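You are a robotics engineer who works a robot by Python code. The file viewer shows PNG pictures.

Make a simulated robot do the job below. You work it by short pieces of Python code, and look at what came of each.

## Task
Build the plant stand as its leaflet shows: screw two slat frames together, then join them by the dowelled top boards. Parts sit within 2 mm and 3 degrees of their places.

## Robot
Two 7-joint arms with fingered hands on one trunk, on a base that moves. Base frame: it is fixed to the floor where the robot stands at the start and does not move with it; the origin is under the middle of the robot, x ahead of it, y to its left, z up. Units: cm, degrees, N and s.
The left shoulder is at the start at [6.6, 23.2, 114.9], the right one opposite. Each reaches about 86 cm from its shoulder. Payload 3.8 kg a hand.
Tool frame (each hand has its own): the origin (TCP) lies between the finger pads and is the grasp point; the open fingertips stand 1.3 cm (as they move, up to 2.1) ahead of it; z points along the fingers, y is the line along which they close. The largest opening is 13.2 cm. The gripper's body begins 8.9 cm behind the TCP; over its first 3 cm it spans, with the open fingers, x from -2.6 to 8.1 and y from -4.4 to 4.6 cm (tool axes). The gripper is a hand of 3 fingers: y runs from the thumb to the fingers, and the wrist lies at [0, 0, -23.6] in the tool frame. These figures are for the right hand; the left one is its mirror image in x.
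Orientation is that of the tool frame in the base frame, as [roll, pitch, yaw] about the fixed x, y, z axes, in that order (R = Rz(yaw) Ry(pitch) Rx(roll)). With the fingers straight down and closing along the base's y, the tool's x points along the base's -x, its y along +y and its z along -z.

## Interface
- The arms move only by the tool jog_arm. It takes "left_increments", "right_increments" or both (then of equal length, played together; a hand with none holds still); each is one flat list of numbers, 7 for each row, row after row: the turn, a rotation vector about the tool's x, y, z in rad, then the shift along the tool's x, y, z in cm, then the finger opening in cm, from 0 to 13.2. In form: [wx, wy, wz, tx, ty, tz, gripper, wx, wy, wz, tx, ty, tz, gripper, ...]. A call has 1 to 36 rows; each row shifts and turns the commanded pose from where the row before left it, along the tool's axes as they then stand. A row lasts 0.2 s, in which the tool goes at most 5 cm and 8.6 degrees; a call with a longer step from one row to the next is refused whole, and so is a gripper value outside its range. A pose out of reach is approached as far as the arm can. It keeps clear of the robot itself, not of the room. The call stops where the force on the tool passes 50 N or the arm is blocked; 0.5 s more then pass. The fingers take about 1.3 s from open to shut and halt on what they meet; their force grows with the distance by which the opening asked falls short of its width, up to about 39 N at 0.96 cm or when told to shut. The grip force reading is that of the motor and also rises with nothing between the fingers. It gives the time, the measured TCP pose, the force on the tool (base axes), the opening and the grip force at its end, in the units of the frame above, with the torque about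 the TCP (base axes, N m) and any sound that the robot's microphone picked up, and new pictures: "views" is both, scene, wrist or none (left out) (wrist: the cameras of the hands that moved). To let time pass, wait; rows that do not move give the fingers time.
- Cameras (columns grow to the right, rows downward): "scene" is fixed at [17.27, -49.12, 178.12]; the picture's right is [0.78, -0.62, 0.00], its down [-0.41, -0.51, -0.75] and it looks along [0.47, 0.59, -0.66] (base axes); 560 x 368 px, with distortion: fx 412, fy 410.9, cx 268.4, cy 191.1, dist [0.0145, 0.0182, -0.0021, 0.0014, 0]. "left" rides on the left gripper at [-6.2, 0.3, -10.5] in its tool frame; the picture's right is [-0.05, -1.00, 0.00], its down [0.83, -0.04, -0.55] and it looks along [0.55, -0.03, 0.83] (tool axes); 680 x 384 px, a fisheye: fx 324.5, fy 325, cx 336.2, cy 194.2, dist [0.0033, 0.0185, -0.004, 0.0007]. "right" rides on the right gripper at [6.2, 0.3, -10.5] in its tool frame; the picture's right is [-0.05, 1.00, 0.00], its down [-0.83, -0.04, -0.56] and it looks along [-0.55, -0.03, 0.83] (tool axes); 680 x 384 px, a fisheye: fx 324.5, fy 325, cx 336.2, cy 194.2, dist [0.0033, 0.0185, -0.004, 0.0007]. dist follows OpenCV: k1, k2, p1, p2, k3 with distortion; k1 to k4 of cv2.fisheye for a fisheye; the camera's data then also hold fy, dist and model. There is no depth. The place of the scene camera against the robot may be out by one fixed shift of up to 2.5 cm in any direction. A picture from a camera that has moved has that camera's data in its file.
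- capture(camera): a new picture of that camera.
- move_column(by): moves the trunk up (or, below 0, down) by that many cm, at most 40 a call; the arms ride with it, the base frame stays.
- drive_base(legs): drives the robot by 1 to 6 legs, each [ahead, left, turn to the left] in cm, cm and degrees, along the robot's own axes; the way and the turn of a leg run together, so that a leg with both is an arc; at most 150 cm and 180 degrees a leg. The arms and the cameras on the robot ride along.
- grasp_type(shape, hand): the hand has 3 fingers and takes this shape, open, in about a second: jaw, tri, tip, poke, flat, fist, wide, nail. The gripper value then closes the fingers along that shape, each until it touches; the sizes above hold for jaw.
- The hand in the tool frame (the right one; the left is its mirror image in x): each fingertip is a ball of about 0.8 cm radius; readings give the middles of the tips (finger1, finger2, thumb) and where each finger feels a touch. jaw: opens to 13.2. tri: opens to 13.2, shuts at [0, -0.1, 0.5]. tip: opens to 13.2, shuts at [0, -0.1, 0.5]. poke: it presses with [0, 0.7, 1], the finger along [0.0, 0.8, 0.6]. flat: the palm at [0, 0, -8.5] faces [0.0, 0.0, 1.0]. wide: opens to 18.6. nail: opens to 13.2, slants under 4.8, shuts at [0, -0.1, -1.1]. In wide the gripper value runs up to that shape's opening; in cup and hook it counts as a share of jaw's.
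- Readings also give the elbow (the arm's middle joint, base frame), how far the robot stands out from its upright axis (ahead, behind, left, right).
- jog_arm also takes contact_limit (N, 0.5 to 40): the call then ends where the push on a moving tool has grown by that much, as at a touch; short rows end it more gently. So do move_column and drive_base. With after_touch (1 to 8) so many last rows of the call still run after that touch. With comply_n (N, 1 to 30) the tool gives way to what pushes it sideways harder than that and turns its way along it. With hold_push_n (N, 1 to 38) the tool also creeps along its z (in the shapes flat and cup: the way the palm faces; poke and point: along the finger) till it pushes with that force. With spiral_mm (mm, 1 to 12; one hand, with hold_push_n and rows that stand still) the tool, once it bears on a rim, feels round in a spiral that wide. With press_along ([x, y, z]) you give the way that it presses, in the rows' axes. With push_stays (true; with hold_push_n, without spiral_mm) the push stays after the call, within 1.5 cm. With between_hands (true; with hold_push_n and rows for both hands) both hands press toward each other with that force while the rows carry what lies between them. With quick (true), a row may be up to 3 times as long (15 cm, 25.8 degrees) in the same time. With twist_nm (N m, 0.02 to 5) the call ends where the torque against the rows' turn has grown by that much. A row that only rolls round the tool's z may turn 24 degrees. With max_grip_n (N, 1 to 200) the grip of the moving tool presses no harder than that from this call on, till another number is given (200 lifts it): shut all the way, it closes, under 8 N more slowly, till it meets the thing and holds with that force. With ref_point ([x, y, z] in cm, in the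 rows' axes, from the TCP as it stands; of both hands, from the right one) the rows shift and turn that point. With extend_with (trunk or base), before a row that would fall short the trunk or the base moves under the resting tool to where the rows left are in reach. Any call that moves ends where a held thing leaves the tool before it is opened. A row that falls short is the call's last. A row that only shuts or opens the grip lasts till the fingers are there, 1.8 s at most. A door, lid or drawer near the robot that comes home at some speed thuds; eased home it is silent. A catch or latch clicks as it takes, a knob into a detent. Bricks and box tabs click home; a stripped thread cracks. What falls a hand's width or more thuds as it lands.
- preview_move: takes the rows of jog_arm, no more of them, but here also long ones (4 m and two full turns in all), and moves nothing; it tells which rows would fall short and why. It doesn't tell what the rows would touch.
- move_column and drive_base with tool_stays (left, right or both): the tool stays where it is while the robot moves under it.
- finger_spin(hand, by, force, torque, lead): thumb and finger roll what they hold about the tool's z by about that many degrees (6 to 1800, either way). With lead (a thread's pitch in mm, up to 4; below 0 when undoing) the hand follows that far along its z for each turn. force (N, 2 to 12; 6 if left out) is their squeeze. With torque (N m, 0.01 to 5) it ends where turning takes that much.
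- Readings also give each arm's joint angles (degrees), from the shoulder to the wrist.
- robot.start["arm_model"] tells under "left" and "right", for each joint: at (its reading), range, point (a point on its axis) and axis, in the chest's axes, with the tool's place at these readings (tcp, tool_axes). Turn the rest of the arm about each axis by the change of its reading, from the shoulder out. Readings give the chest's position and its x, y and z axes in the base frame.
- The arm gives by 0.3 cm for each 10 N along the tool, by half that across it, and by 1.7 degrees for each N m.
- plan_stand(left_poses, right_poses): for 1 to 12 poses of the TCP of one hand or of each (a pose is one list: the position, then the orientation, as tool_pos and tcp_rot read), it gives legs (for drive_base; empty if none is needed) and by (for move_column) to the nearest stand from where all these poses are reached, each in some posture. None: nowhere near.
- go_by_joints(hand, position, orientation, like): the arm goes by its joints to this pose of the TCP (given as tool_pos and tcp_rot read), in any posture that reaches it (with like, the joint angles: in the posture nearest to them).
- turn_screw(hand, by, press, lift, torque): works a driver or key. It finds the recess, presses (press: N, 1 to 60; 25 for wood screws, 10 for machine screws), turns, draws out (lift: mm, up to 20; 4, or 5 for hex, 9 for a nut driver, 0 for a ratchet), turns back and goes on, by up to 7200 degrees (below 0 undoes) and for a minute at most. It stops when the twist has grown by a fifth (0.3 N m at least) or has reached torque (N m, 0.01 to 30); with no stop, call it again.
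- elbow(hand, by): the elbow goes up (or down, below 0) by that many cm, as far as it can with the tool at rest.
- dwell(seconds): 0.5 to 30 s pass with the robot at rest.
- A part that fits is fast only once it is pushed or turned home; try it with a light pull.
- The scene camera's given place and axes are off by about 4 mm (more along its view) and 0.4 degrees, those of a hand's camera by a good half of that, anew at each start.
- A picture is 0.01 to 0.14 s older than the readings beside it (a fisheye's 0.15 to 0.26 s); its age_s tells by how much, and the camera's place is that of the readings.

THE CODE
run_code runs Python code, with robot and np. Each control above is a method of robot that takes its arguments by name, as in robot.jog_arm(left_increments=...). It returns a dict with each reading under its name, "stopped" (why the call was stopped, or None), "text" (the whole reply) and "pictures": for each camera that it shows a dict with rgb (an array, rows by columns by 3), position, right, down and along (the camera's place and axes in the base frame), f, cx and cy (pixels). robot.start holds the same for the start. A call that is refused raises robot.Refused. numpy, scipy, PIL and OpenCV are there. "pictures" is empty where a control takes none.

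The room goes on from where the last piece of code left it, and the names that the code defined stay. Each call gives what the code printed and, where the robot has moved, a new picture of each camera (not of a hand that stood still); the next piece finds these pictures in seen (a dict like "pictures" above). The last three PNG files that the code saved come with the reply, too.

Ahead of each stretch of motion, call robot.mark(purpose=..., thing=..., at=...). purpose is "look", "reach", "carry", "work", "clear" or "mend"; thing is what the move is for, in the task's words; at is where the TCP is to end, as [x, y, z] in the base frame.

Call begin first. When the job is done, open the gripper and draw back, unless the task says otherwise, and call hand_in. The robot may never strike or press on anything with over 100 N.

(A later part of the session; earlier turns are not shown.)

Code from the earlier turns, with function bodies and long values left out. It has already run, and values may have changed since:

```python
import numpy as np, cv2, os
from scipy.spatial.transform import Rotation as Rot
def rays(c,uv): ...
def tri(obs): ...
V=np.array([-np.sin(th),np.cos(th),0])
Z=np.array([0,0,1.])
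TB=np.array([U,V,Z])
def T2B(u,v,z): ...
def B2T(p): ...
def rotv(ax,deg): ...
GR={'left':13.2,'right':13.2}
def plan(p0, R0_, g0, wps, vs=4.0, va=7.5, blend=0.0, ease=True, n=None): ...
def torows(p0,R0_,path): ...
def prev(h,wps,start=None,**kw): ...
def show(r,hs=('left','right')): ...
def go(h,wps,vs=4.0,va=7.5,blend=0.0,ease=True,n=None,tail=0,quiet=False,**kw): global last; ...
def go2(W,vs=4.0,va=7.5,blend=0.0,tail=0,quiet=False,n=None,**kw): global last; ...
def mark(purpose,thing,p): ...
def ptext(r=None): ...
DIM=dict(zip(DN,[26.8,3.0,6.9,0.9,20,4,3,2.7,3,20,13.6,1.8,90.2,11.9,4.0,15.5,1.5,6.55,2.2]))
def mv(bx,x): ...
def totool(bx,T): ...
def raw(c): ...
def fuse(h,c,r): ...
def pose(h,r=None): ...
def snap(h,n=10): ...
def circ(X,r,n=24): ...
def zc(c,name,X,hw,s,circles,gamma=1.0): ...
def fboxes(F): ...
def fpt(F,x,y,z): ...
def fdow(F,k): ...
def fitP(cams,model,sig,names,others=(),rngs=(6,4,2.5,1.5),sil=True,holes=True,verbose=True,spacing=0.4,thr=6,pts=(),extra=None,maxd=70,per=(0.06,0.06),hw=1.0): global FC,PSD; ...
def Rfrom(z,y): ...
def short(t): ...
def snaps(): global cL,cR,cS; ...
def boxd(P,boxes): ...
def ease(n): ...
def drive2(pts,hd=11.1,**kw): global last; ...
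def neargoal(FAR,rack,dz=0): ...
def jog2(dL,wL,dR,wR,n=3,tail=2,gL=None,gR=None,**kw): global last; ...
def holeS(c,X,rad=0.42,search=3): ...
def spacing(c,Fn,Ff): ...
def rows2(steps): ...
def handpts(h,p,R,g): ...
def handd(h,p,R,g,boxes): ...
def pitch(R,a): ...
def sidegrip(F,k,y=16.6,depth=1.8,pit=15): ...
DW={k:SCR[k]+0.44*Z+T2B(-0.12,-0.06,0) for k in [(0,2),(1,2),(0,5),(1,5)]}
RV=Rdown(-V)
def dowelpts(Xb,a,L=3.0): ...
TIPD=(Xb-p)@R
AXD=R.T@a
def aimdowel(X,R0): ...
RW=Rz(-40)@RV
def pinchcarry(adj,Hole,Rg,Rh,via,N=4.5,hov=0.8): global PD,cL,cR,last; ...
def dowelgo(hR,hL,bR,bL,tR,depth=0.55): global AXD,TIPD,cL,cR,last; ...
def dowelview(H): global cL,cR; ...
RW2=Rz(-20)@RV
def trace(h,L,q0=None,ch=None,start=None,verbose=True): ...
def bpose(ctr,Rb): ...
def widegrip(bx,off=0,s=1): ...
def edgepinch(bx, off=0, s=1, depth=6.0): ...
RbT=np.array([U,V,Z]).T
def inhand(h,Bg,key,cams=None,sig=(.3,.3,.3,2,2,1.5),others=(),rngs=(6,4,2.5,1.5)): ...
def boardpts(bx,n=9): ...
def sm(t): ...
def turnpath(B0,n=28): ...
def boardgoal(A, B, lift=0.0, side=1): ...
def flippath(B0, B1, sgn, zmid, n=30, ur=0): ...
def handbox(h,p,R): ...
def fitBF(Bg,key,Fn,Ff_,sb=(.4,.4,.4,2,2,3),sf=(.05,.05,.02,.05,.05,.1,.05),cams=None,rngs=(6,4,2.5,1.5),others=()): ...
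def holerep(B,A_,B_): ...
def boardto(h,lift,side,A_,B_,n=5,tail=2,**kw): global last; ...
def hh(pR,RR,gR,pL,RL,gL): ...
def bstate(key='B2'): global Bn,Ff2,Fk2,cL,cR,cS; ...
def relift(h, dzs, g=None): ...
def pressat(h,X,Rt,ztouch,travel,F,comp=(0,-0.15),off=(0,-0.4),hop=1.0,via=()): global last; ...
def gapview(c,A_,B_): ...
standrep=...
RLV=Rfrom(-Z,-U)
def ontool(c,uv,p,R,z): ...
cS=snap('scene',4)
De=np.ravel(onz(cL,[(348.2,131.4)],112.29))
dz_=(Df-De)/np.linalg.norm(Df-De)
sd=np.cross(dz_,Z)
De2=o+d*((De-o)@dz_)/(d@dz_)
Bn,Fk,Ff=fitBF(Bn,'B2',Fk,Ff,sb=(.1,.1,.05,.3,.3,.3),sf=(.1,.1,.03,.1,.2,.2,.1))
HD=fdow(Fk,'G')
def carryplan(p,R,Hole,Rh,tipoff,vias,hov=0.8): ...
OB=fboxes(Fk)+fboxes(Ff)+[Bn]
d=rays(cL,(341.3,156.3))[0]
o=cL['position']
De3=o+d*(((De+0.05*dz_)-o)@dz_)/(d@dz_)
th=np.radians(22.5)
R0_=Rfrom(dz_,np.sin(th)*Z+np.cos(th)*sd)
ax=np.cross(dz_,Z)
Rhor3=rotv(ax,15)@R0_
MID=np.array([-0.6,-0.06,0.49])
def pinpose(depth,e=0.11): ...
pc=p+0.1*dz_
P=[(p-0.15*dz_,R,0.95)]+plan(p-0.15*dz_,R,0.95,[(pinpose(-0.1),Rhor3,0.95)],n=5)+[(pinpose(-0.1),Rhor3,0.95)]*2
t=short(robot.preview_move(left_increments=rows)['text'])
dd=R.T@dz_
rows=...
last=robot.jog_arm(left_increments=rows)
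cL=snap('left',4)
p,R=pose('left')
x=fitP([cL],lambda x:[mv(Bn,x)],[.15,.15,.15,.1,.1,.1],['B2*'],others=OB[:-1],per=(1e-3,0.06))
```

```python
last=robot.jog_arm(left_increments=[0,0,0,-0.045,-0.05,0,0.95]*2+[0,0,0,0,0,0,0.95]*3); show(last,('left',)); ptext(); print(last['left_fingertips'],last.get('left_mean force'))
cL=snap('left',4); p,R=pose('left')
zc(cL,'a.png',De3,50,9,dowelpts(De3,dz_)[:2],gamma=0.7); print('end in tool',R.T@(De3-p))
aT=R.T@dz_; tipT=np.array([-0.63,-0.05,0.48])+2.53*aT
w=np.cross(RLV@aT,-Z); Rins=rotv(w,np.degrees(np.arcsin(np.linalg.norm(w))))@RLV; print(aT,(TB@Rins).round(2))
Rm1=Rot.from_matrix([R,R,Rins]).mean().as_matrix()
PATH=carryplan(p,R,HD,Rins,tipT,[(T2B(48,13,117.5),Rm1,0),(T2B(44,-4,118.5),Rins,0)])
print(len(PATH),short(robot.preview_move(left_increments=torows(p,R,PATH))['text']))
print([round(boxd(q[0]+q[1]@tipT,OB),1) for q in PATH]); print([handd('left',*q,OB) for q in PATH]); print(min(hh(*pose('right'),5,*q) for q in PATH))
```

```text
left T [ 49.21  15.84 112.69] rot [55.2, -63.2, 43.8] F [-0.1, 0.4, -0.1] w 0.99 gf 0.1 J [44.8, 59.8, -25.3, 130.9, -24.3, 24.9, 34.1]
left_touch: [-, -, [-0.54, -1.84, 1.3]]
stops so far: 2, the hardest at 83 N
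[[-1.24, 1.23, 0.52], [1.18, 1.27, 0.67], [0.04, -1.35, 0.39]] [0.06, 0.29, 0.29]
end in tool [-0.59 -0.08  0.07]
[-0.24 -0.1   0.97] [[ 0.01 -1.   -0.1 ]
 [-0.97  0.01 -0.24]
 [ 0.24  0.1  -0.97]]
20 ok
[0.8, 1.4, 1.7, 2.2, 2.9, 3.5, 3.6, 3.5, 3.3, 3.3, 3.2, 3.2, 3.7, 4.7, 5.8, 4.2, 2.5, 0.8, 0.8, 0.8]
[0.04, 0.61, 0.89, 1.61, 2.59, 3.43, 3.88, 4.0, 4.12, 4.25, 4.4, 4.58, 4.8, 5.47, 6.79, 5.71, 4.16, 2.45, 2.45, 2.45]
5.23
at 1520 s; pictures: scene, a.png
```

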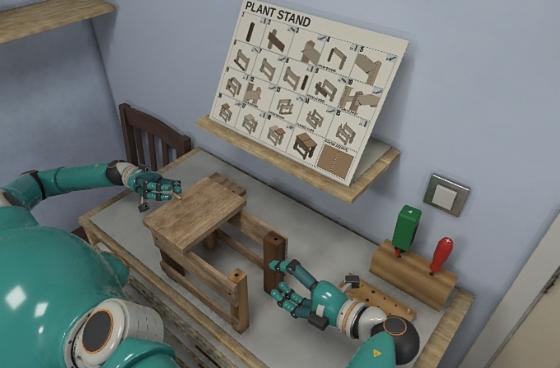

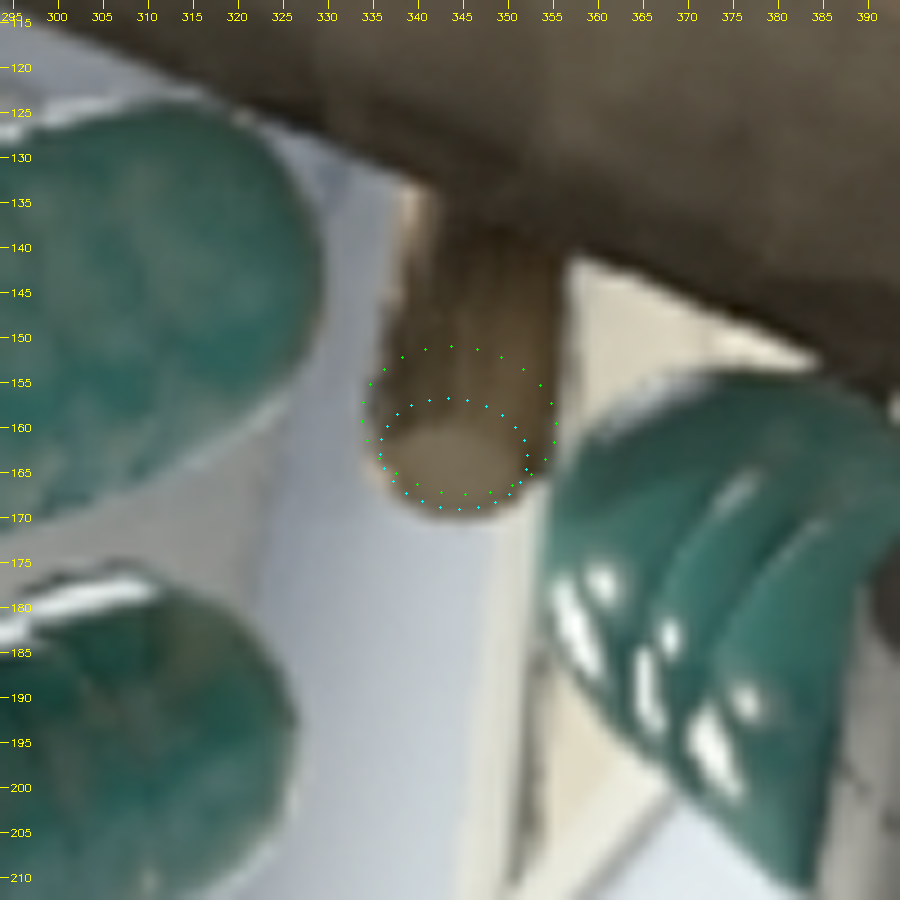

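```python
PATH=carryplan(p,R,HD-0.6*V,Rins,tipT,[(T2B(48,13,117.5),Rm1,0),(T2B(44,-4,118.5),Rins,0)],hov=0.8)
rows=torows(p,R,PATH)
mark('carry','dowel',PATH[-1][0]-1.3*Z)
last=robot.jog_arm(left_increments=[0,0,0,0,0,0,0.0],max_grip_n=4.5); GR['left']=0.0
tc=last.get('left_touch'); print(last['time_s'],'closed',last['left_grasp_force'],last['left_fingertips'],tc,last['left_force'])
if tc and sum(isinstance(a,list) for a in tc)>=2:
    last=robot.jog_arm(left_increments=rows)
    print(last['time_s'],last['stopped'],last['left_grasp_force'],last['left_fingertips'],last.get('left_touch'))
    cL=snap('left',2); cR=snap('right',2); PD=fuse('left',raw(cL)|{'position':raw(cL)['position0']},last)
    Xt=PD[0]+PD[1]@tipT
    zc(cL,'a.png',Xt+0.8*Z,40,12,[(circ(HD,0.41),(255,0,0))]+dowelpts(Xt,Z),gamma=0.8); zc(cR,'b.png',Xt+0.6*Z,32,14,[(circ(HD,0.41),(255,0,0))]+dowelpts(Xt,Z),gamma=0.8)
else:
    cL=snap('left',2); zc(cL,'a.png',De3,50,9,[],gamma=0.7)
```

```text
1520.7 closed 4.0 [[-1.18, 1.05, 0.48], [1.23, 0.4, 0.43], [-0.01, -0.77, 0.44]] [[-1.01, 0.51, 0.69], None, [-0.37, -0.19, 0.49]] [-0.4, 0.6, 0.6]
1524.8 None 2.5 [[-1.2, 0.85, 0.52], [1.23, 0.4, 0.43], [0.03, -0.9, 0.34]] [[-0.83, 0.38, 0.52], None, [-0.46, -0.34, 0.48]]
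at 1525 s; pictures: scene, left, a.png, b.png
```

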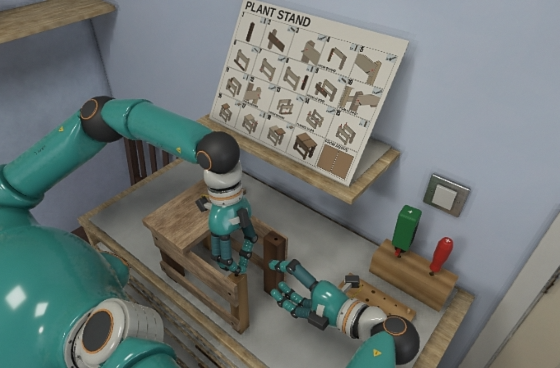

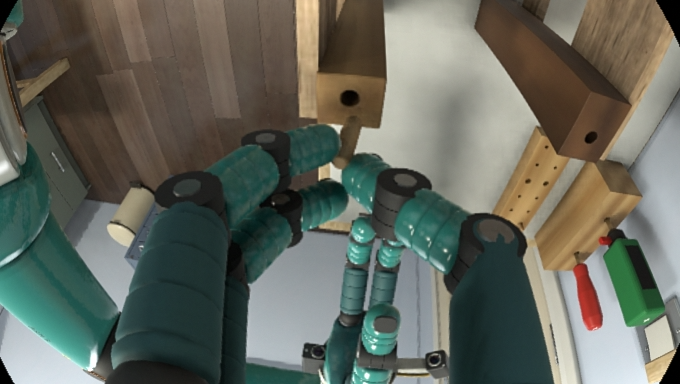

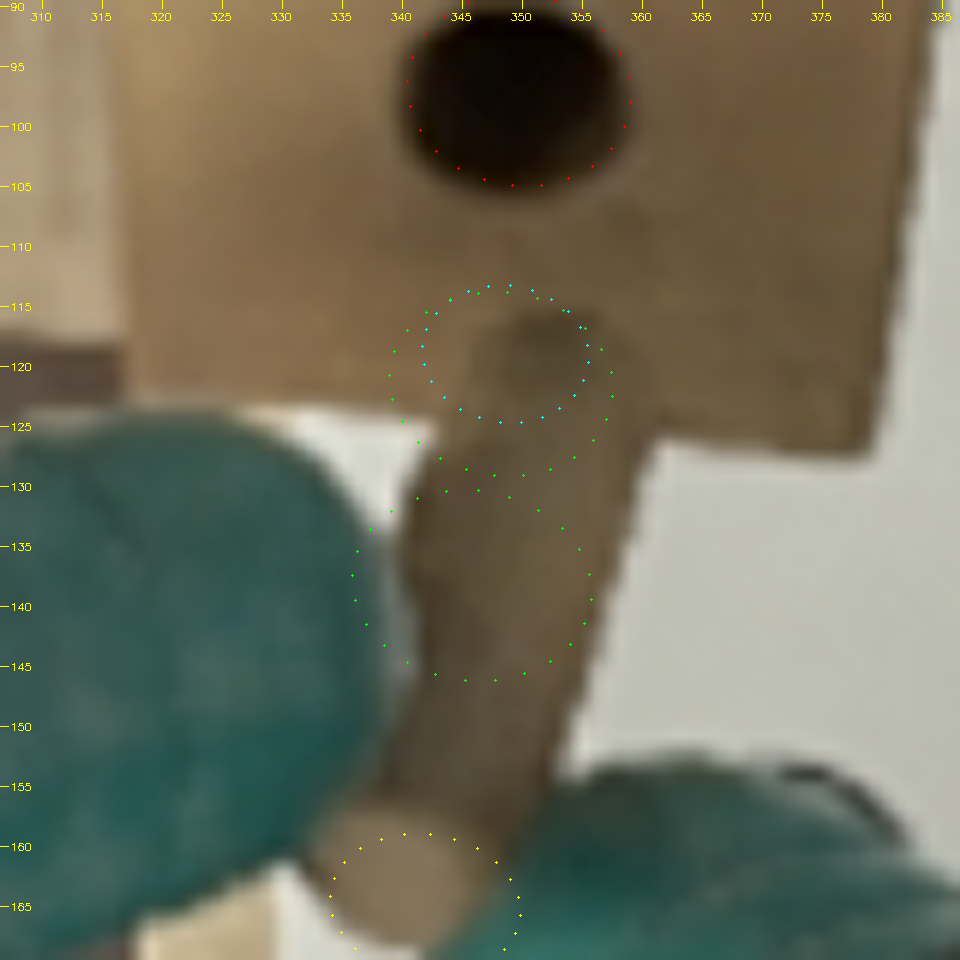

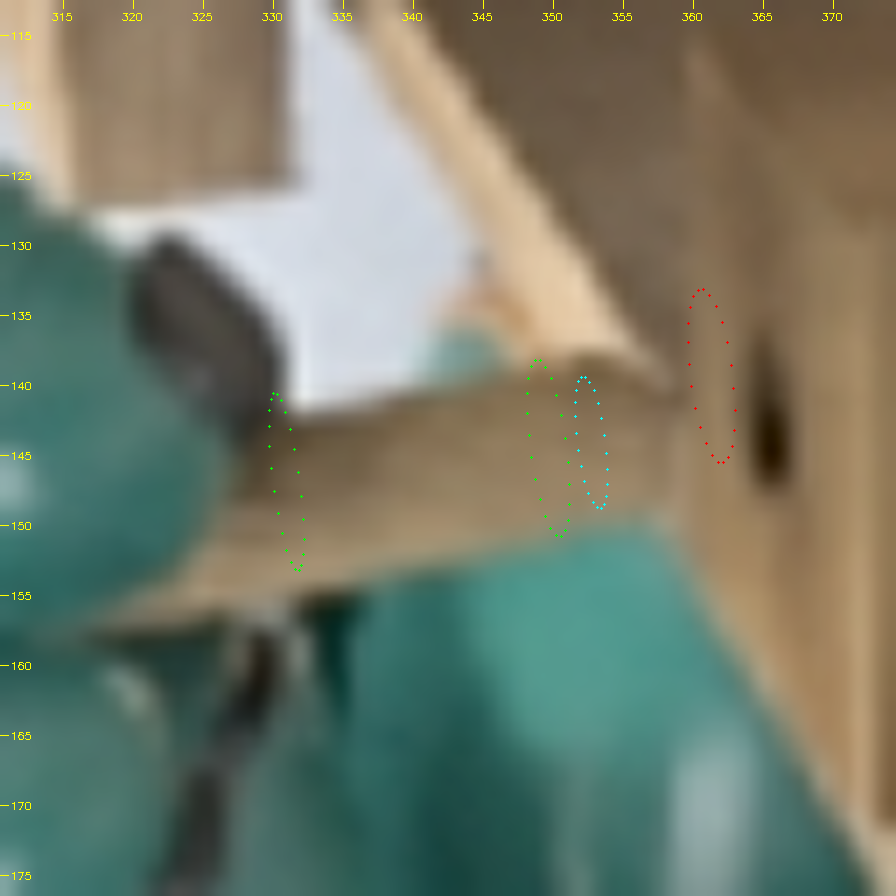

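```python
def dowelgo2(h,hR,hL,bR,bL,tp,depth=0.55):
    global last,cL,cR,TIPD,AXD
    p,R=PD; c=cL if h=='left' else cR
    Xh,e1=tri([(cR,hR),(cL,hL)]); Xb,e2=tri([(cR,bR),(cL,bL)])
    d=rays(c,tp)[0]; o=c['position']-Xb; b=o@d; Xt=c['position']+d*(-b-np.sqrt(b*b-o@o+2.95**2)); a=(Xt-Xb)/2.95
    print('hole',B2T(Xh),e1,'tip',B2T(Xb),e2,'axis',B2T(a))
    assert a[2]>0.95 and np.linalg.norm(Xb-Xh)<1.6
    TIPD=(Xb-p)@R; AXD=R.T@(a*0.85+0.15*Z); AXD/=np.linalg.norm(AXD)
    p1,R1=aimdowel(Xh,R); h0=(Xb-Xh)[2]
    path=[(p1+hh_*Z,R1,0.0) for hh_ in (max(h0-0.1,0.4),0.35,0.15,-0.05,-0.3,-depth,-depth,-depth)]
    last=robot.jog_arm(**{h+'_increments':torows(p,R,path)})
    print(last['time_s'],last['stopped'],last[h+'_force'],last.get(h+'_mean force'),last[h+'_grasp_force'],last[h+'_fingertips'],last.get(h+'_touch'))
    cR=snap('right',2); cL=snap('left',2)
    ch,co=(cL,cR) if h=='left' else (cR,cL)
    zc(ch,'a.png',Xh+1*Z,36,12,[(circ(Xh,0.41),(255,0,0))],gamma=0.8); zc(co,'b.png',Xh+0.8*Z,36,12,[(circ(Xh,0.41),(255,0,0))],gamma=0.7)
    return Xh
Xh=dowelgo2('left',(365.4,142.0),(349.5,97.8),(357.6,143.3),(353.4,121.0),(339.5,162.5))
```

```text
hole [ 42.86 -11.56 109.92] [0.06, 0.06] tip [ 43.16 -12.3  110.64] [0.03, 0.03] axis [-0.1   0.03  0.99]
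1526.8 None [1.0, -2.0, 3.3] [0.85, -0.94, 2.83] 4.3 [[-1.2, 0.85, 0.52], [1.23, 0.4, 0.43], [0.03, -0.9, 0.34]] [[-0.77, 0.35, 0.47], None, [-0.4, -0.28, 0.4]]
at 1527 s; pictures: scene, left, a.png, b.png
```

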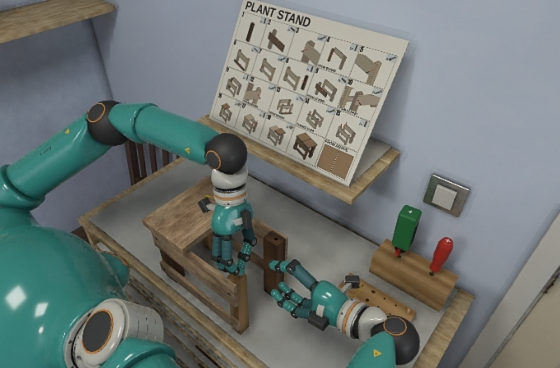

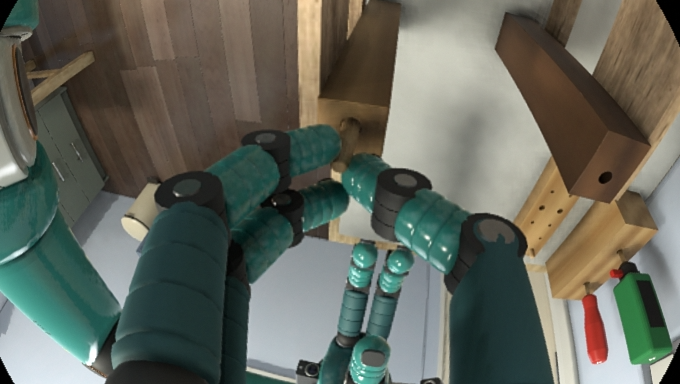

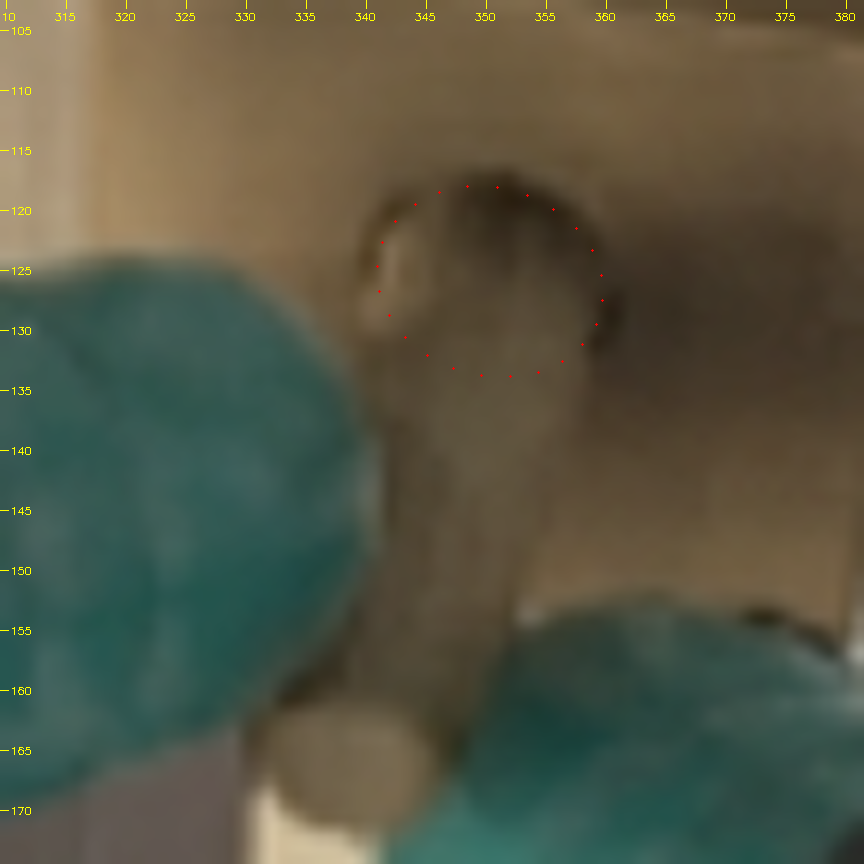

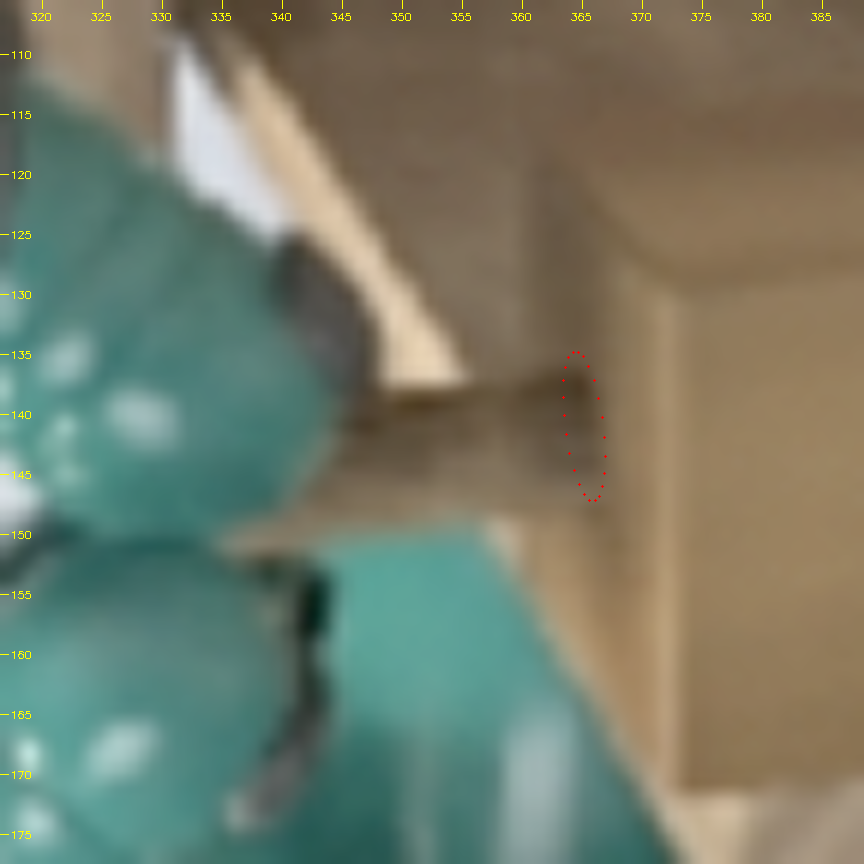

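```python
HD=Xh.copy(); HD[2]=110.15
NL=np.array([0,-1.9,1.48])
pp=HD+(2.65+0.45)*Z-RLV@NL
mark('work','dowel',pp-2*Z)
last=robot.jog_arm(left_increments=[0,0,0,0,0,0,1.7],max_grip_n=200); GR['left']=1.7
p,R=pose('left')
W=[(p+1.9*Z,R,1.7),(pp,RLV,1.7)]; print(short(prev('left',W+[(pp-4*Z,RLV,1.7)])))
go('left',W,vs=1.0,va=5,blend=0.5,tail=2); print(last['left_fingertips'])
def dview(h,H,hs=(1.0,2.0)):
    global cR,cL
    cR=snap('right',3); cL=snap('left',3); ch,co=(cL,cR) if h=='left' else (cR,cL)
    cs=[(circ(H,0.41),(255,0,0))]+[(circ(H+a*Z,0.29),(255,255,0)) for a in hs]
    zc(ch,'a.png',H+1.5*Z,45,8,cs,gamma=0.8); zc(co,'b.png',H+1.6*Z,40,11,cs,gamma=0.7)
dview('left',Xh)
```

```text
ok
left T [ 40.88 -11.38 114.74] rot [179.9, 0.1, -79.0] F [-0.4, 0.7, -0.9] w 1.57 gf 0.1 J [156.6, 0.8, -80.4, 52.6, -46.9, 94.8, 86.9]
  err [0.01 0.08 0.07] 0.14 t 1529.9
[[-1.2, 1.65, 0.52], [1.2, 1.61, 0.4], [-0.01, -1.77, 0.4]]
at 1530 s; pictures: scene, left, a.png, b.png
```

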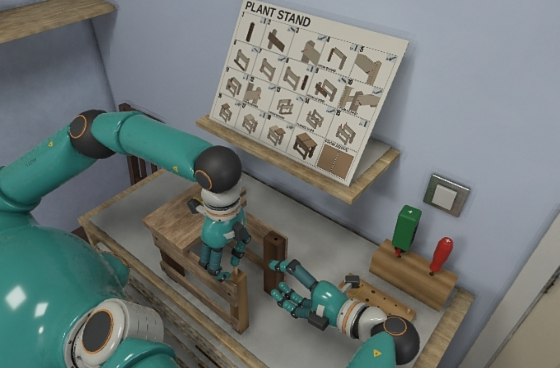

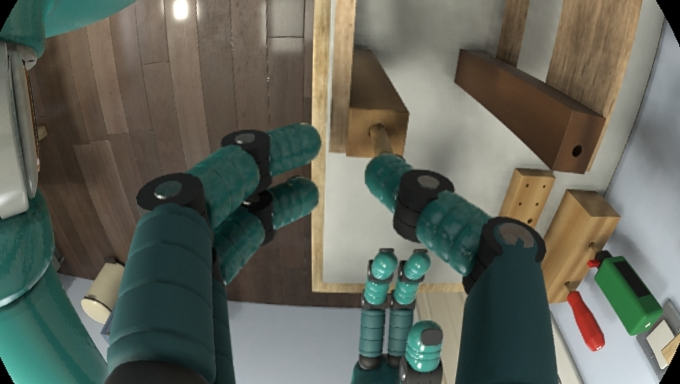

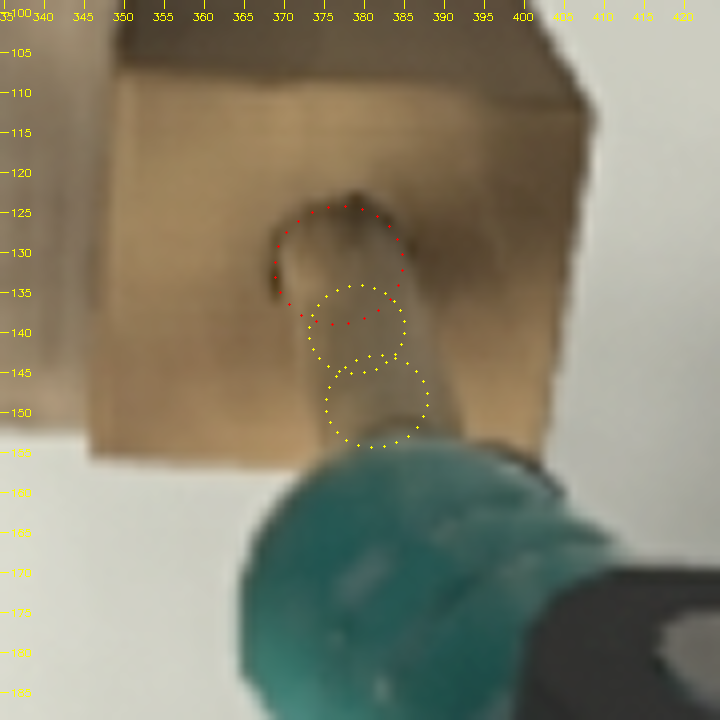

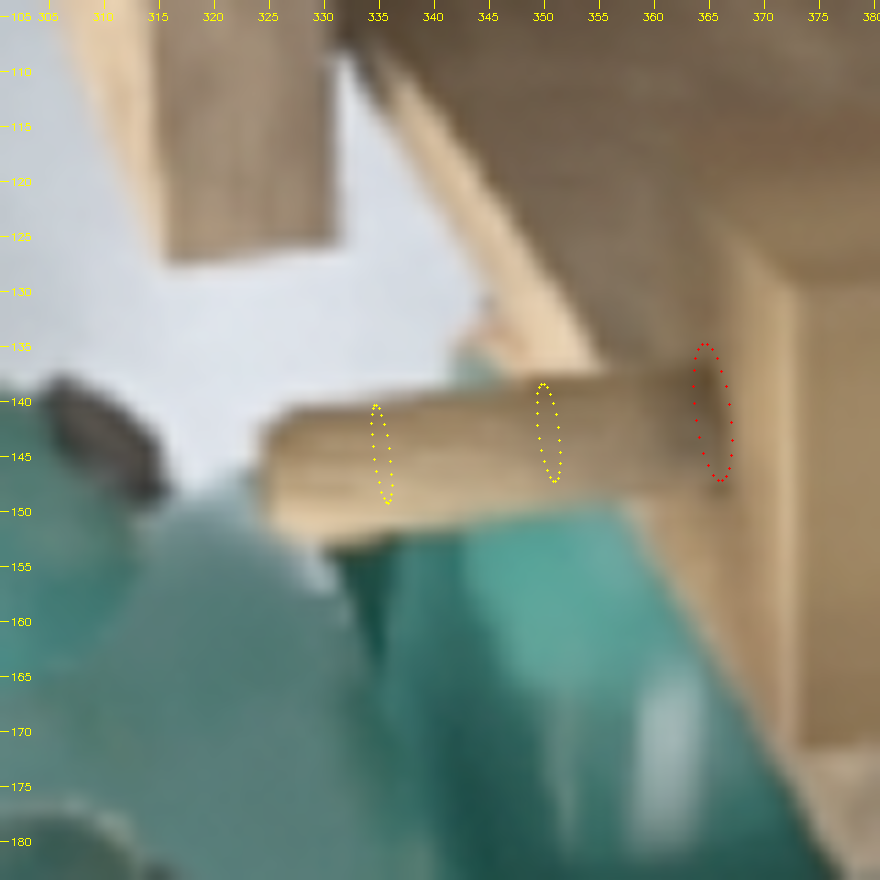

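```python
p,R=pose('left')
rows=[0,0,0,*map(float,R.T@(-0.3*Z)),1.7]*2+[0,0,0,*map(float,R.T@(-0.25*Z)),1.7]*8+[0,0,0,0,0,0,1.7]*2
last=robot.jog_arm(left_increments=rows,contact_limit=26); show(last,('left',)); print(last['left_fingertips'],last.get('left_mean force'),last['left_wrist_torque']); ptext()
dview('left',Xh)
```

```text
left T [ 41.03 -11.33 113.29] rot [-179.2, -0.4, -78.7] F [-0.8, 1.2, 22.3] w 1.55 gf 0.1 J [155.5, 1.5, -81.2, 56.2, -48.1, 91.8, 88.5]
[[-1.2, 1.65, 0.52], [1.2, 1.61, 0.4], [0.01, -1.57, 0.37]] [0.31, 1.0, 22.42] [0.12, -0.38, 0.03]
left_touch: [-, -, [-0.38, -1.64, 1.38]]
stops so far: 2, the hardest at 83 N
at 1533 s; pictures: scene, left, a.png, b.png
```

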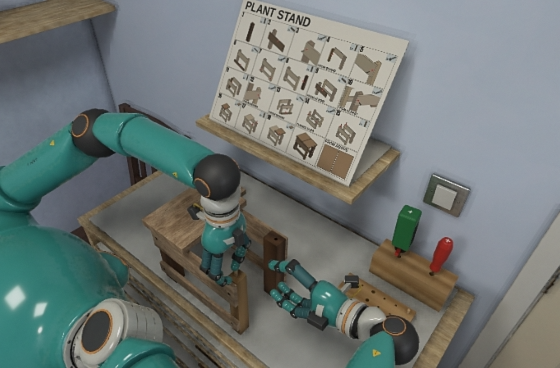

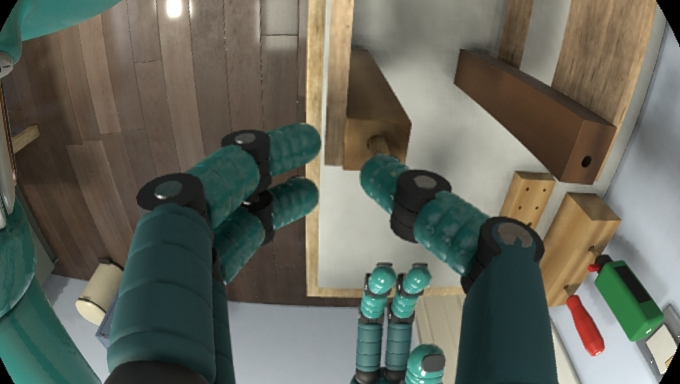

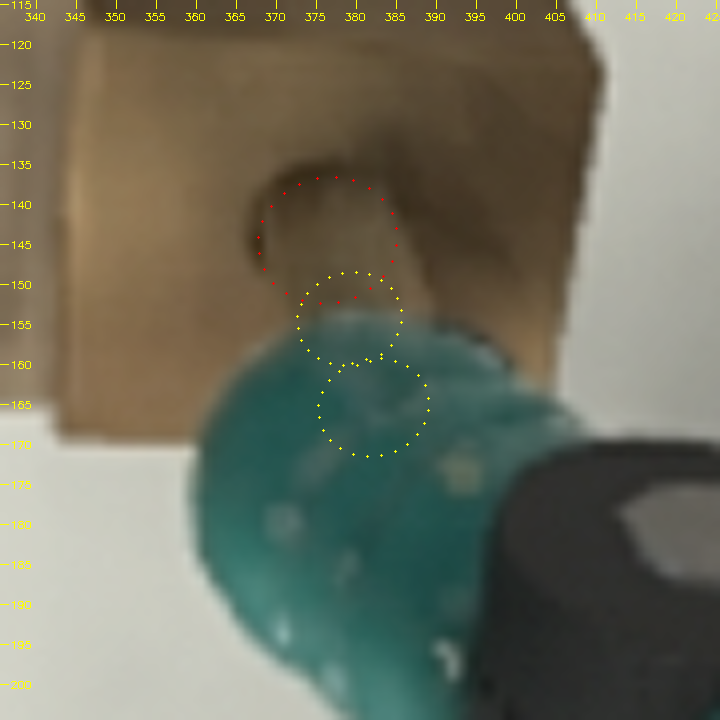

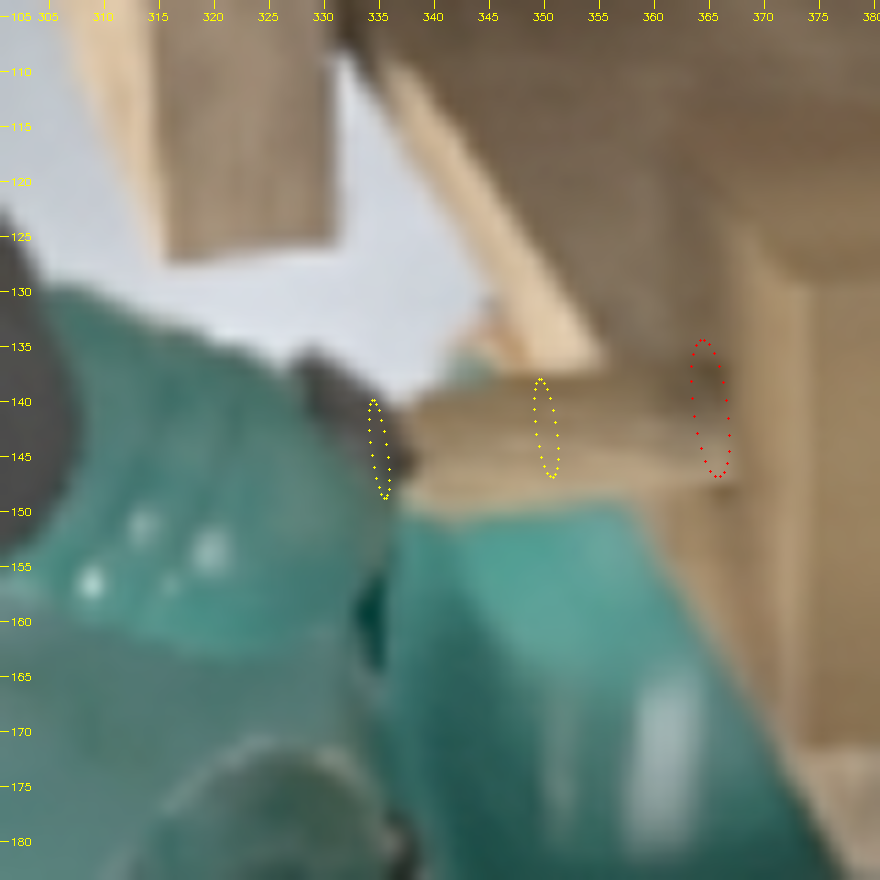

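```python
R=RLV
rows=[0,0,0,*map(float,R.T@(-0.28*Z)),1.7]*5+[0,0,0,*map(float,R.T@(-0.18*Z)),1.7]*3+[0,0,0,0,0,0,1.7]*2+[0,0,0,*map(float,R.T@(0.6*Z)),1.7]*5+[0,0,0,0,0,0,1.7]*2
last=robot.jog_arm(left_increments=rows); show(last,('left',)); print(last['left_fingertips'],last.get('left_mean force'),last['left_wrist_torque']); ptext()
dview('left',Xh,hs=(1.0,))
```

```text
left T [ 40.99 -11.4  113.21] rot [180.0, 0.1, -79.1] F [-0.3, -0.9, -0.4] w 1.68 gf 0.1 J [155.4, 1.1, -80.9, 55.3, -47.7, 92.7, 88.0]
[[-1.2, 1.65, 0.52], [1.2, 1.61, 0.4], [-0.02, -1.85, 0.4]] [0.2, 0.32, 0.16] [0.0, 0.01, 0.0]
stops so far: 2, the hardest at 83 N
at 1536 s; pictures: scene, a.png, b.png
```

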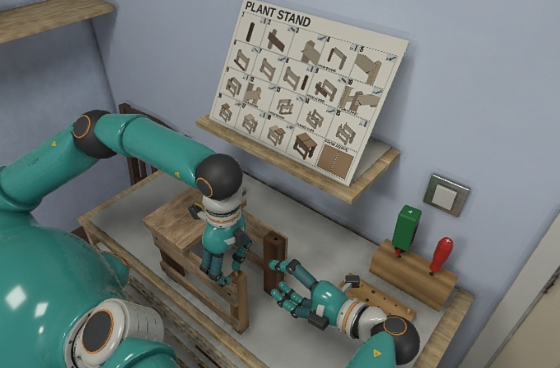

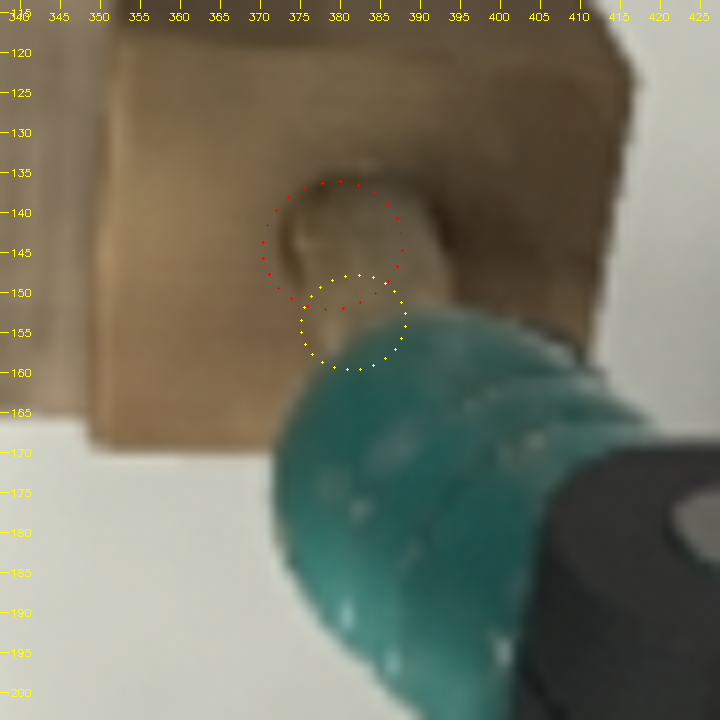

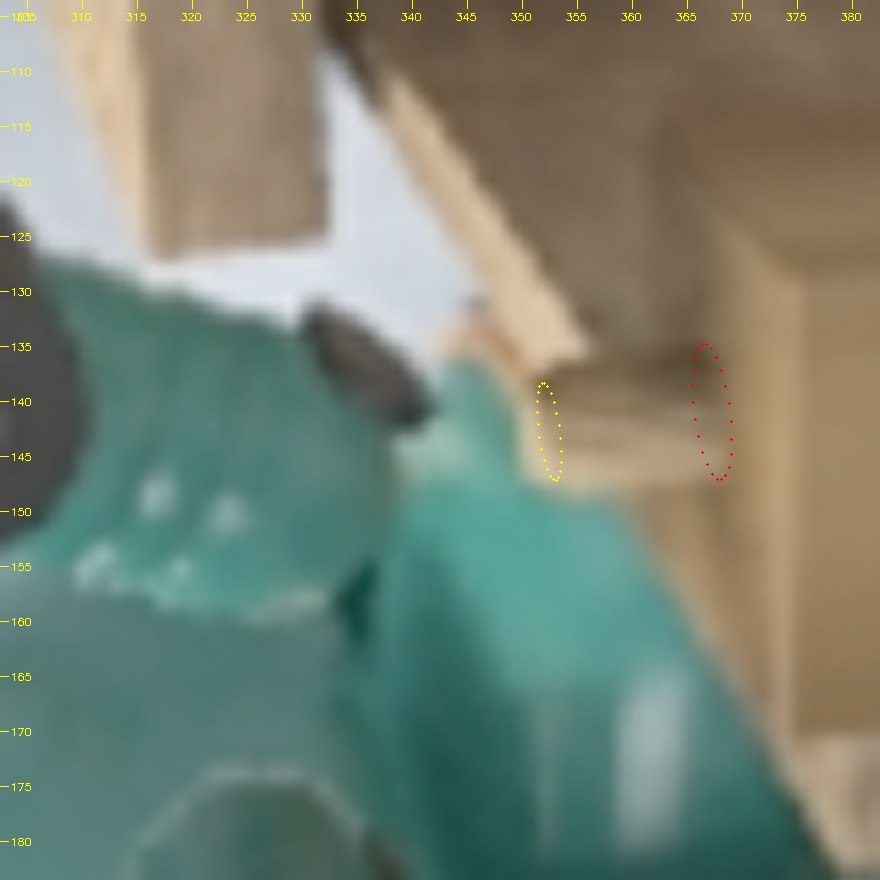

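```python
snaps()
Bn,Fk,Ff=fitBF(Bn,'B2',Fk,Ff,sb=(.15,.15,.05,.3,.5,.5),sf=(.15,.15,.03,.1,.4,.5,.2)); standrep(Bn,Fk,Ff); HDm=fdow(Fk,'G')
c=dict(FC[0],rgb=cR['rgb'])
sq=[fpt(Fk,DIM['hs']+a,DIM['Ll'],b) for a in np.linspace(-1.15,1.53,12) for b in (-1.455,1.475)]+[fpt(Fk,DIM['hs']+a,DIM['Ll'],b) for a in (-1.15,1.53) for b in np.linspace(-1.455,1.475,12)]
zc(c,'a.png',HDm+0.5*Z,32,14,[(np.array(sq),(255,0,255)),(circ(HDm,0.41),(255,0,0)),(circ(HDm+1.0*Z,0.29),(255,255,0))],gamma=0.7)
```

```text
fit [('right', 359, 0.2, 0.96), ('left', 280, 0.13, 0.98), ('scene', 440, 0.15, 0.92)] holes []
 x [ 0.04 -0.12 -0.02 -0.02  0.21 -0.2   0.01 -0.17 -0.02 -0.04  0.06 -0.25 -0.23  0.04 -0.2   0.    0.    0.01 -0.02  0.03] sd [0.04 0.05 0.03 0.1  0.14 0.25 0.04 0.04 0.02 0.07 0.06 0.05 0.11 0.04 0.04 0.03 0.09 0.1  0.16 0.1 ] cam [-0.1  -0.07  0.05  0.01 -0.06 -0.01 -0.06  0.02  0.05  0.01  0.    0.01 -0.   -0.02 -0.01  0.01 -0.    0.  ]
ctr [ 49.36   7.68 110.98] rpy [-179.93    0.13    0.21] hole-dowel near [ 0.    0.14 -0.01] far [-0.11  0.09  0.01] spacing 13.09
feet [42.84  0.51 90.18]  fx [0.002, -1.0, -0.0] fy [0.002, -0.0, 1.0] fz [-1.0, -0.002, 0.002] rack 0.42
feet [55.72  0.54 90.14]  fx [0.015, 1.0, -0.002] fy [0.002, 0.002, 1.0] fz [1.0, -0.015, -0.002] rack -0.31
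right [ 42.9  -11.44 110.14] [ 55.59 -11.33 110.13] 12.68
at 1536 s; pictures: a.png
```

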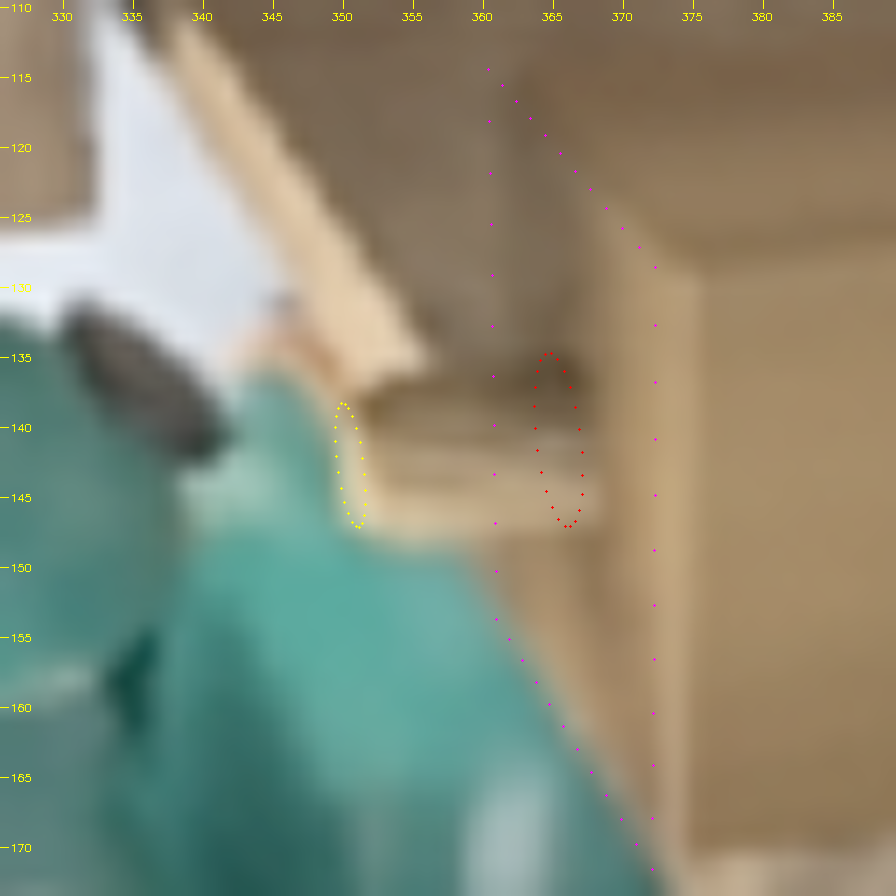

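```python
def st(d,n,g=1.7,R=RLV): return [0,0,0,*map(float,R.T@T2B(*d)/n),g]*n
rows=st((-0.08,0,-0.6),1)+st((0,0,-2.0),5)+st((0,0,-0.68),4)+st((0,0,0),2)+st((0,0,3.3),5)+st((0,0,0),2)
last=robot.jog_arm(left_increments=rows); show(last,('left',)); print(last['left_fingertips'],last.get('left_mean force')); ptext()
cR=snap('right',6); c=dict(FC[0],rgb=cR['rgb'])
zc(c,'a.png',HDm+0.5*Z,32,14,[(np.array(sq),(255,0,255)),(circ(HDm,0.41),(255,0,0)),(circ(HDm+1.0*Z,0.29),(255,255,0))],gamma=0.7)
```

```text
left T [ 40.96 -11.59 113.16] rot [180.0, 0.1, -79.1] F [1.1, 0.3, 0.2] w 1.56 gf 0.1 J [155.3, 1.1, -80.7, 55.3, -47.8, 92.8, 88.1]
[[-1.2, 1.65, 0.52], [1.2, 1.61, 0.4], [-0.01, -1.79, 0.56]] [-0.21, -0.23, -0.12]
stops so far: 2, the hardest at 83 N
at 1540 s; pictures: scene, a.png
```

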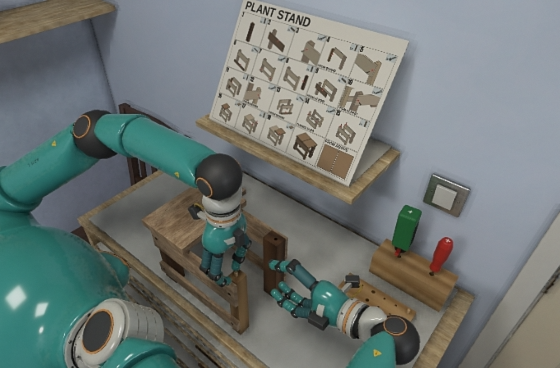

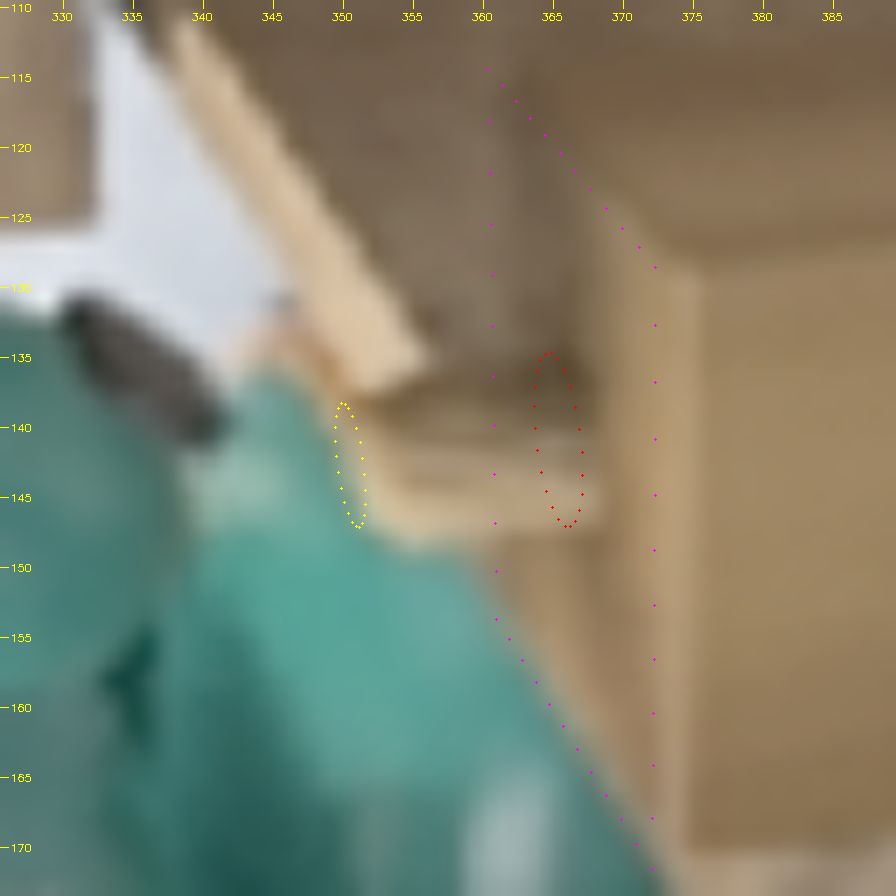

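```python
print((TB@RW).round(2),(TB@RW2).round(2)); DC=DW[(1,5)]; print(B2T(DC))
OB=fboxes(Fk)+fboxes(Ff)+[Bn]+[(fdow(Fk,'G')+0.5*Z,RbT,np.array([.8,.8,1.0]))]
HOLD=[(T2B(79.7,-35,93.6),RbT,np.array([6.6,18,6.8])),(T2B(79.8,-35,106),RbT,np.array([5,16,19]))]
pL,RL=pose('left'); pR,RR=pose('right')
RLs=Rfrom(-V*np.cos(np.radians(12))-Z*np.sin(np.radians(12)),Z)
WL=[(pL+T2B(0,0.5,3),RL,1.7),(T2B(46,-5,119),Rot.from_matrix([RL,RLs]).mean().as_matrix(),2.5),(T2B(49,1,118.3),RLs,3.0)]
pc_=DC-RW@np.array([0.575,0.08,0])
WR=[(T2B(52,-27,112),Rot.from_matrix([RR,RR,RW]).mean().as_matrix(),5),(pc_+T2B(-3,0,11),RW,5)]
print([handd('left',*q,OB) for q in plan(pL,RL,1.7,WL,blend=0.7)],[handd('right',*q,OB+HOLD) for q in plan(pR,RR,5,WR,blend=1)],handd('right',pc_+T2B(-3,0,11),RW,13.2,HOLD),handd('right',pc_,RW,1.7,HOLD))
print(short(prev('left',WL)),short(prev('right',WR+[(pc_,RW,2)]))); trace('right',[w[:2] for w in WR]+[(pc_,RW),(T2B(60,-25,116),RV),(T2B(55.6,-11,113),RV)]); trace('left',[w[:2] for w in WL]);
```

```text
[[-0.64 -0.77  0.  ]
 [-0.77  0.64  0.  ]
 [ 0.    0.   -1.  ]] [[-0.34 -0.94  0.  ]
 [-0.94  0.34  0.  ]
 [ 0.    0.   -1.  ]]
[ 69.88 -39.43  93.57]
[2.52, 3.84, 4.35, 4.89, 5.55, 6.3, 7.1, 7.05, 6.41, 5.71, 4.96, 4.2, 3.47, 2.78, 2.14, 1.55, 1.12, 0.9] [7.31, 8.94, 11.07, 12.12, 13.03, 13.72, 14.39, 15.17, 16.05, 16.31, 15.17, 13.96, 12.73, 11.52, 10.34, 9.18, 8.05, 6.96, 5.9, 5.08, 4.63] 2.29 1.12
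ok ok
  r [ 52. -27. 112.] q [ 112.  122. -101.   92.   -6.   82.  -77.] err 0.0 elbow [ 17. -40. 123.]
  r [ 67.3 -39.  104.6] q [110.  83. -81.  54. -79. 100.  36.] err 0.0 elbow [ 38. -34. 123.]
  r [ 70.3 -39.   93.6] q [100.  76. -86.  49. -75.  86.  34.] err 0.0 elbow [ 41. -33. 118.]
  r [ 60. -25. 116.] q [136.  89. -92.  84. -67. 109.  25.] err 0.0 elbow [ 34. -34. 129.]
  r [ 55.6 -11.  113. ] q [139.  83. -92. 106. -59.  99.  52.] err 0.0 elbow [ 36. -32. 131.]
  l [ 41.  -11.  116.3] q [156.   1. -77.  51. -50.  98.  87.] err 0.0 elbow [ 37.  18. 134.]
  l [ 46.  -5. 119.] q [132.  35. -68.  88. -44.  65. 123.] err 0.0 elbow [ 48.  38. 129.]
  l [ 49.    1.  118.3] q [125.  63. -85. 126. -20.   3. 130.] err 0.0 elbow [ 45.  53. 127.]
at 1540 s; pictures: scene
```

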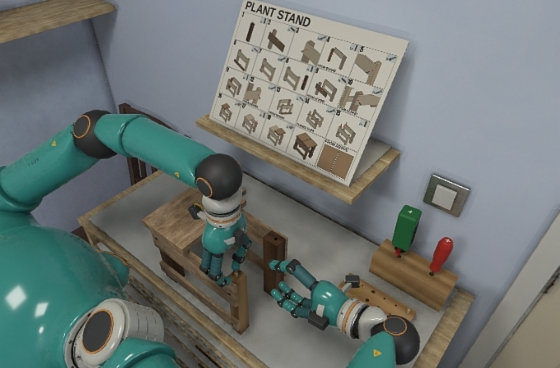

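```python
WL[-1]=(T2B(49,2,118.8),RLs,3.0); WR[-1]=(pc_+T2B(-4.5,0,10),RW,8)
mark('reach','dowel',pc_)
go2({'left':WL,'right':WR},blend=0.9)
last=robot.grasp_type(shape='tip',hand='right'); GR['right']=13.2
p,R=pose('right')
P=plan(p,R,13.2,[(pc_+T2B(-1.5,0,6),RW,3.0),(pc_+2.4*Z,RW,1.7)],n=8,blend=0.4); P+=[P[-1]]*2
print([handd('right',*q,HOLD) for q in P])
last=robot.jog_arm(right_increments=torows(p,R,P),max_grip_n=200); GR['right']=1.7; show(last,('right',)); print(last['right_fingertips'])
snaps()
zc(cR,'a.png',DC,50,9,[(circ(DC,0.29),(255,255,0))],gamma=0.8); zc(cS,'b.png',DC,20,16,[(circ(DC,0.29),(255,255,0))],gamma=0.8)
```

```text
left T [ 48.91   2.21 118.88] rot [101.9, 0.0, 11.2] F [-0.6, 0.5, -0.1] w 2.68 gf 0.1 J [124.0, 65.1, -82.9, 126.6, -29.3, 5.4, 139.1]
  err [0.04 0.08 0.08] 0.16 t 1545.1
right T [ 65.84 -39.04 103.32] rot [180.0, -0.1, -118.8] F [-0.2, 0.0, -1.0] w 7.78 gf 0.0 J [122.3, 86.1, -104.4, 60.5, -68.8, 91.9, 37.1]
  err [ 0.02  0.08 -0.16] 0.1 t 1545.1
[3.43, 3.39, 3.42, 3.54, 3.69, 3.03, 2.16, 1.63, 1.63, 1.63]
right T [ 70.32 -38.99  95.98] rot [180.0, 0.0, -118.8] F [-0.1, -0.6, -0.6] w 1.9 gf 18.0 J [110.9, 75.9, -103.2, 47.5, -65.3, 84.6, 31.8]
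[[1.23, 0.92, 0.28], [-1.22, 0.97, 0.32], [0.0, -1.45, 0.12]]
at 1548 s; pictures: scene, right, left, a.png, b.png
```

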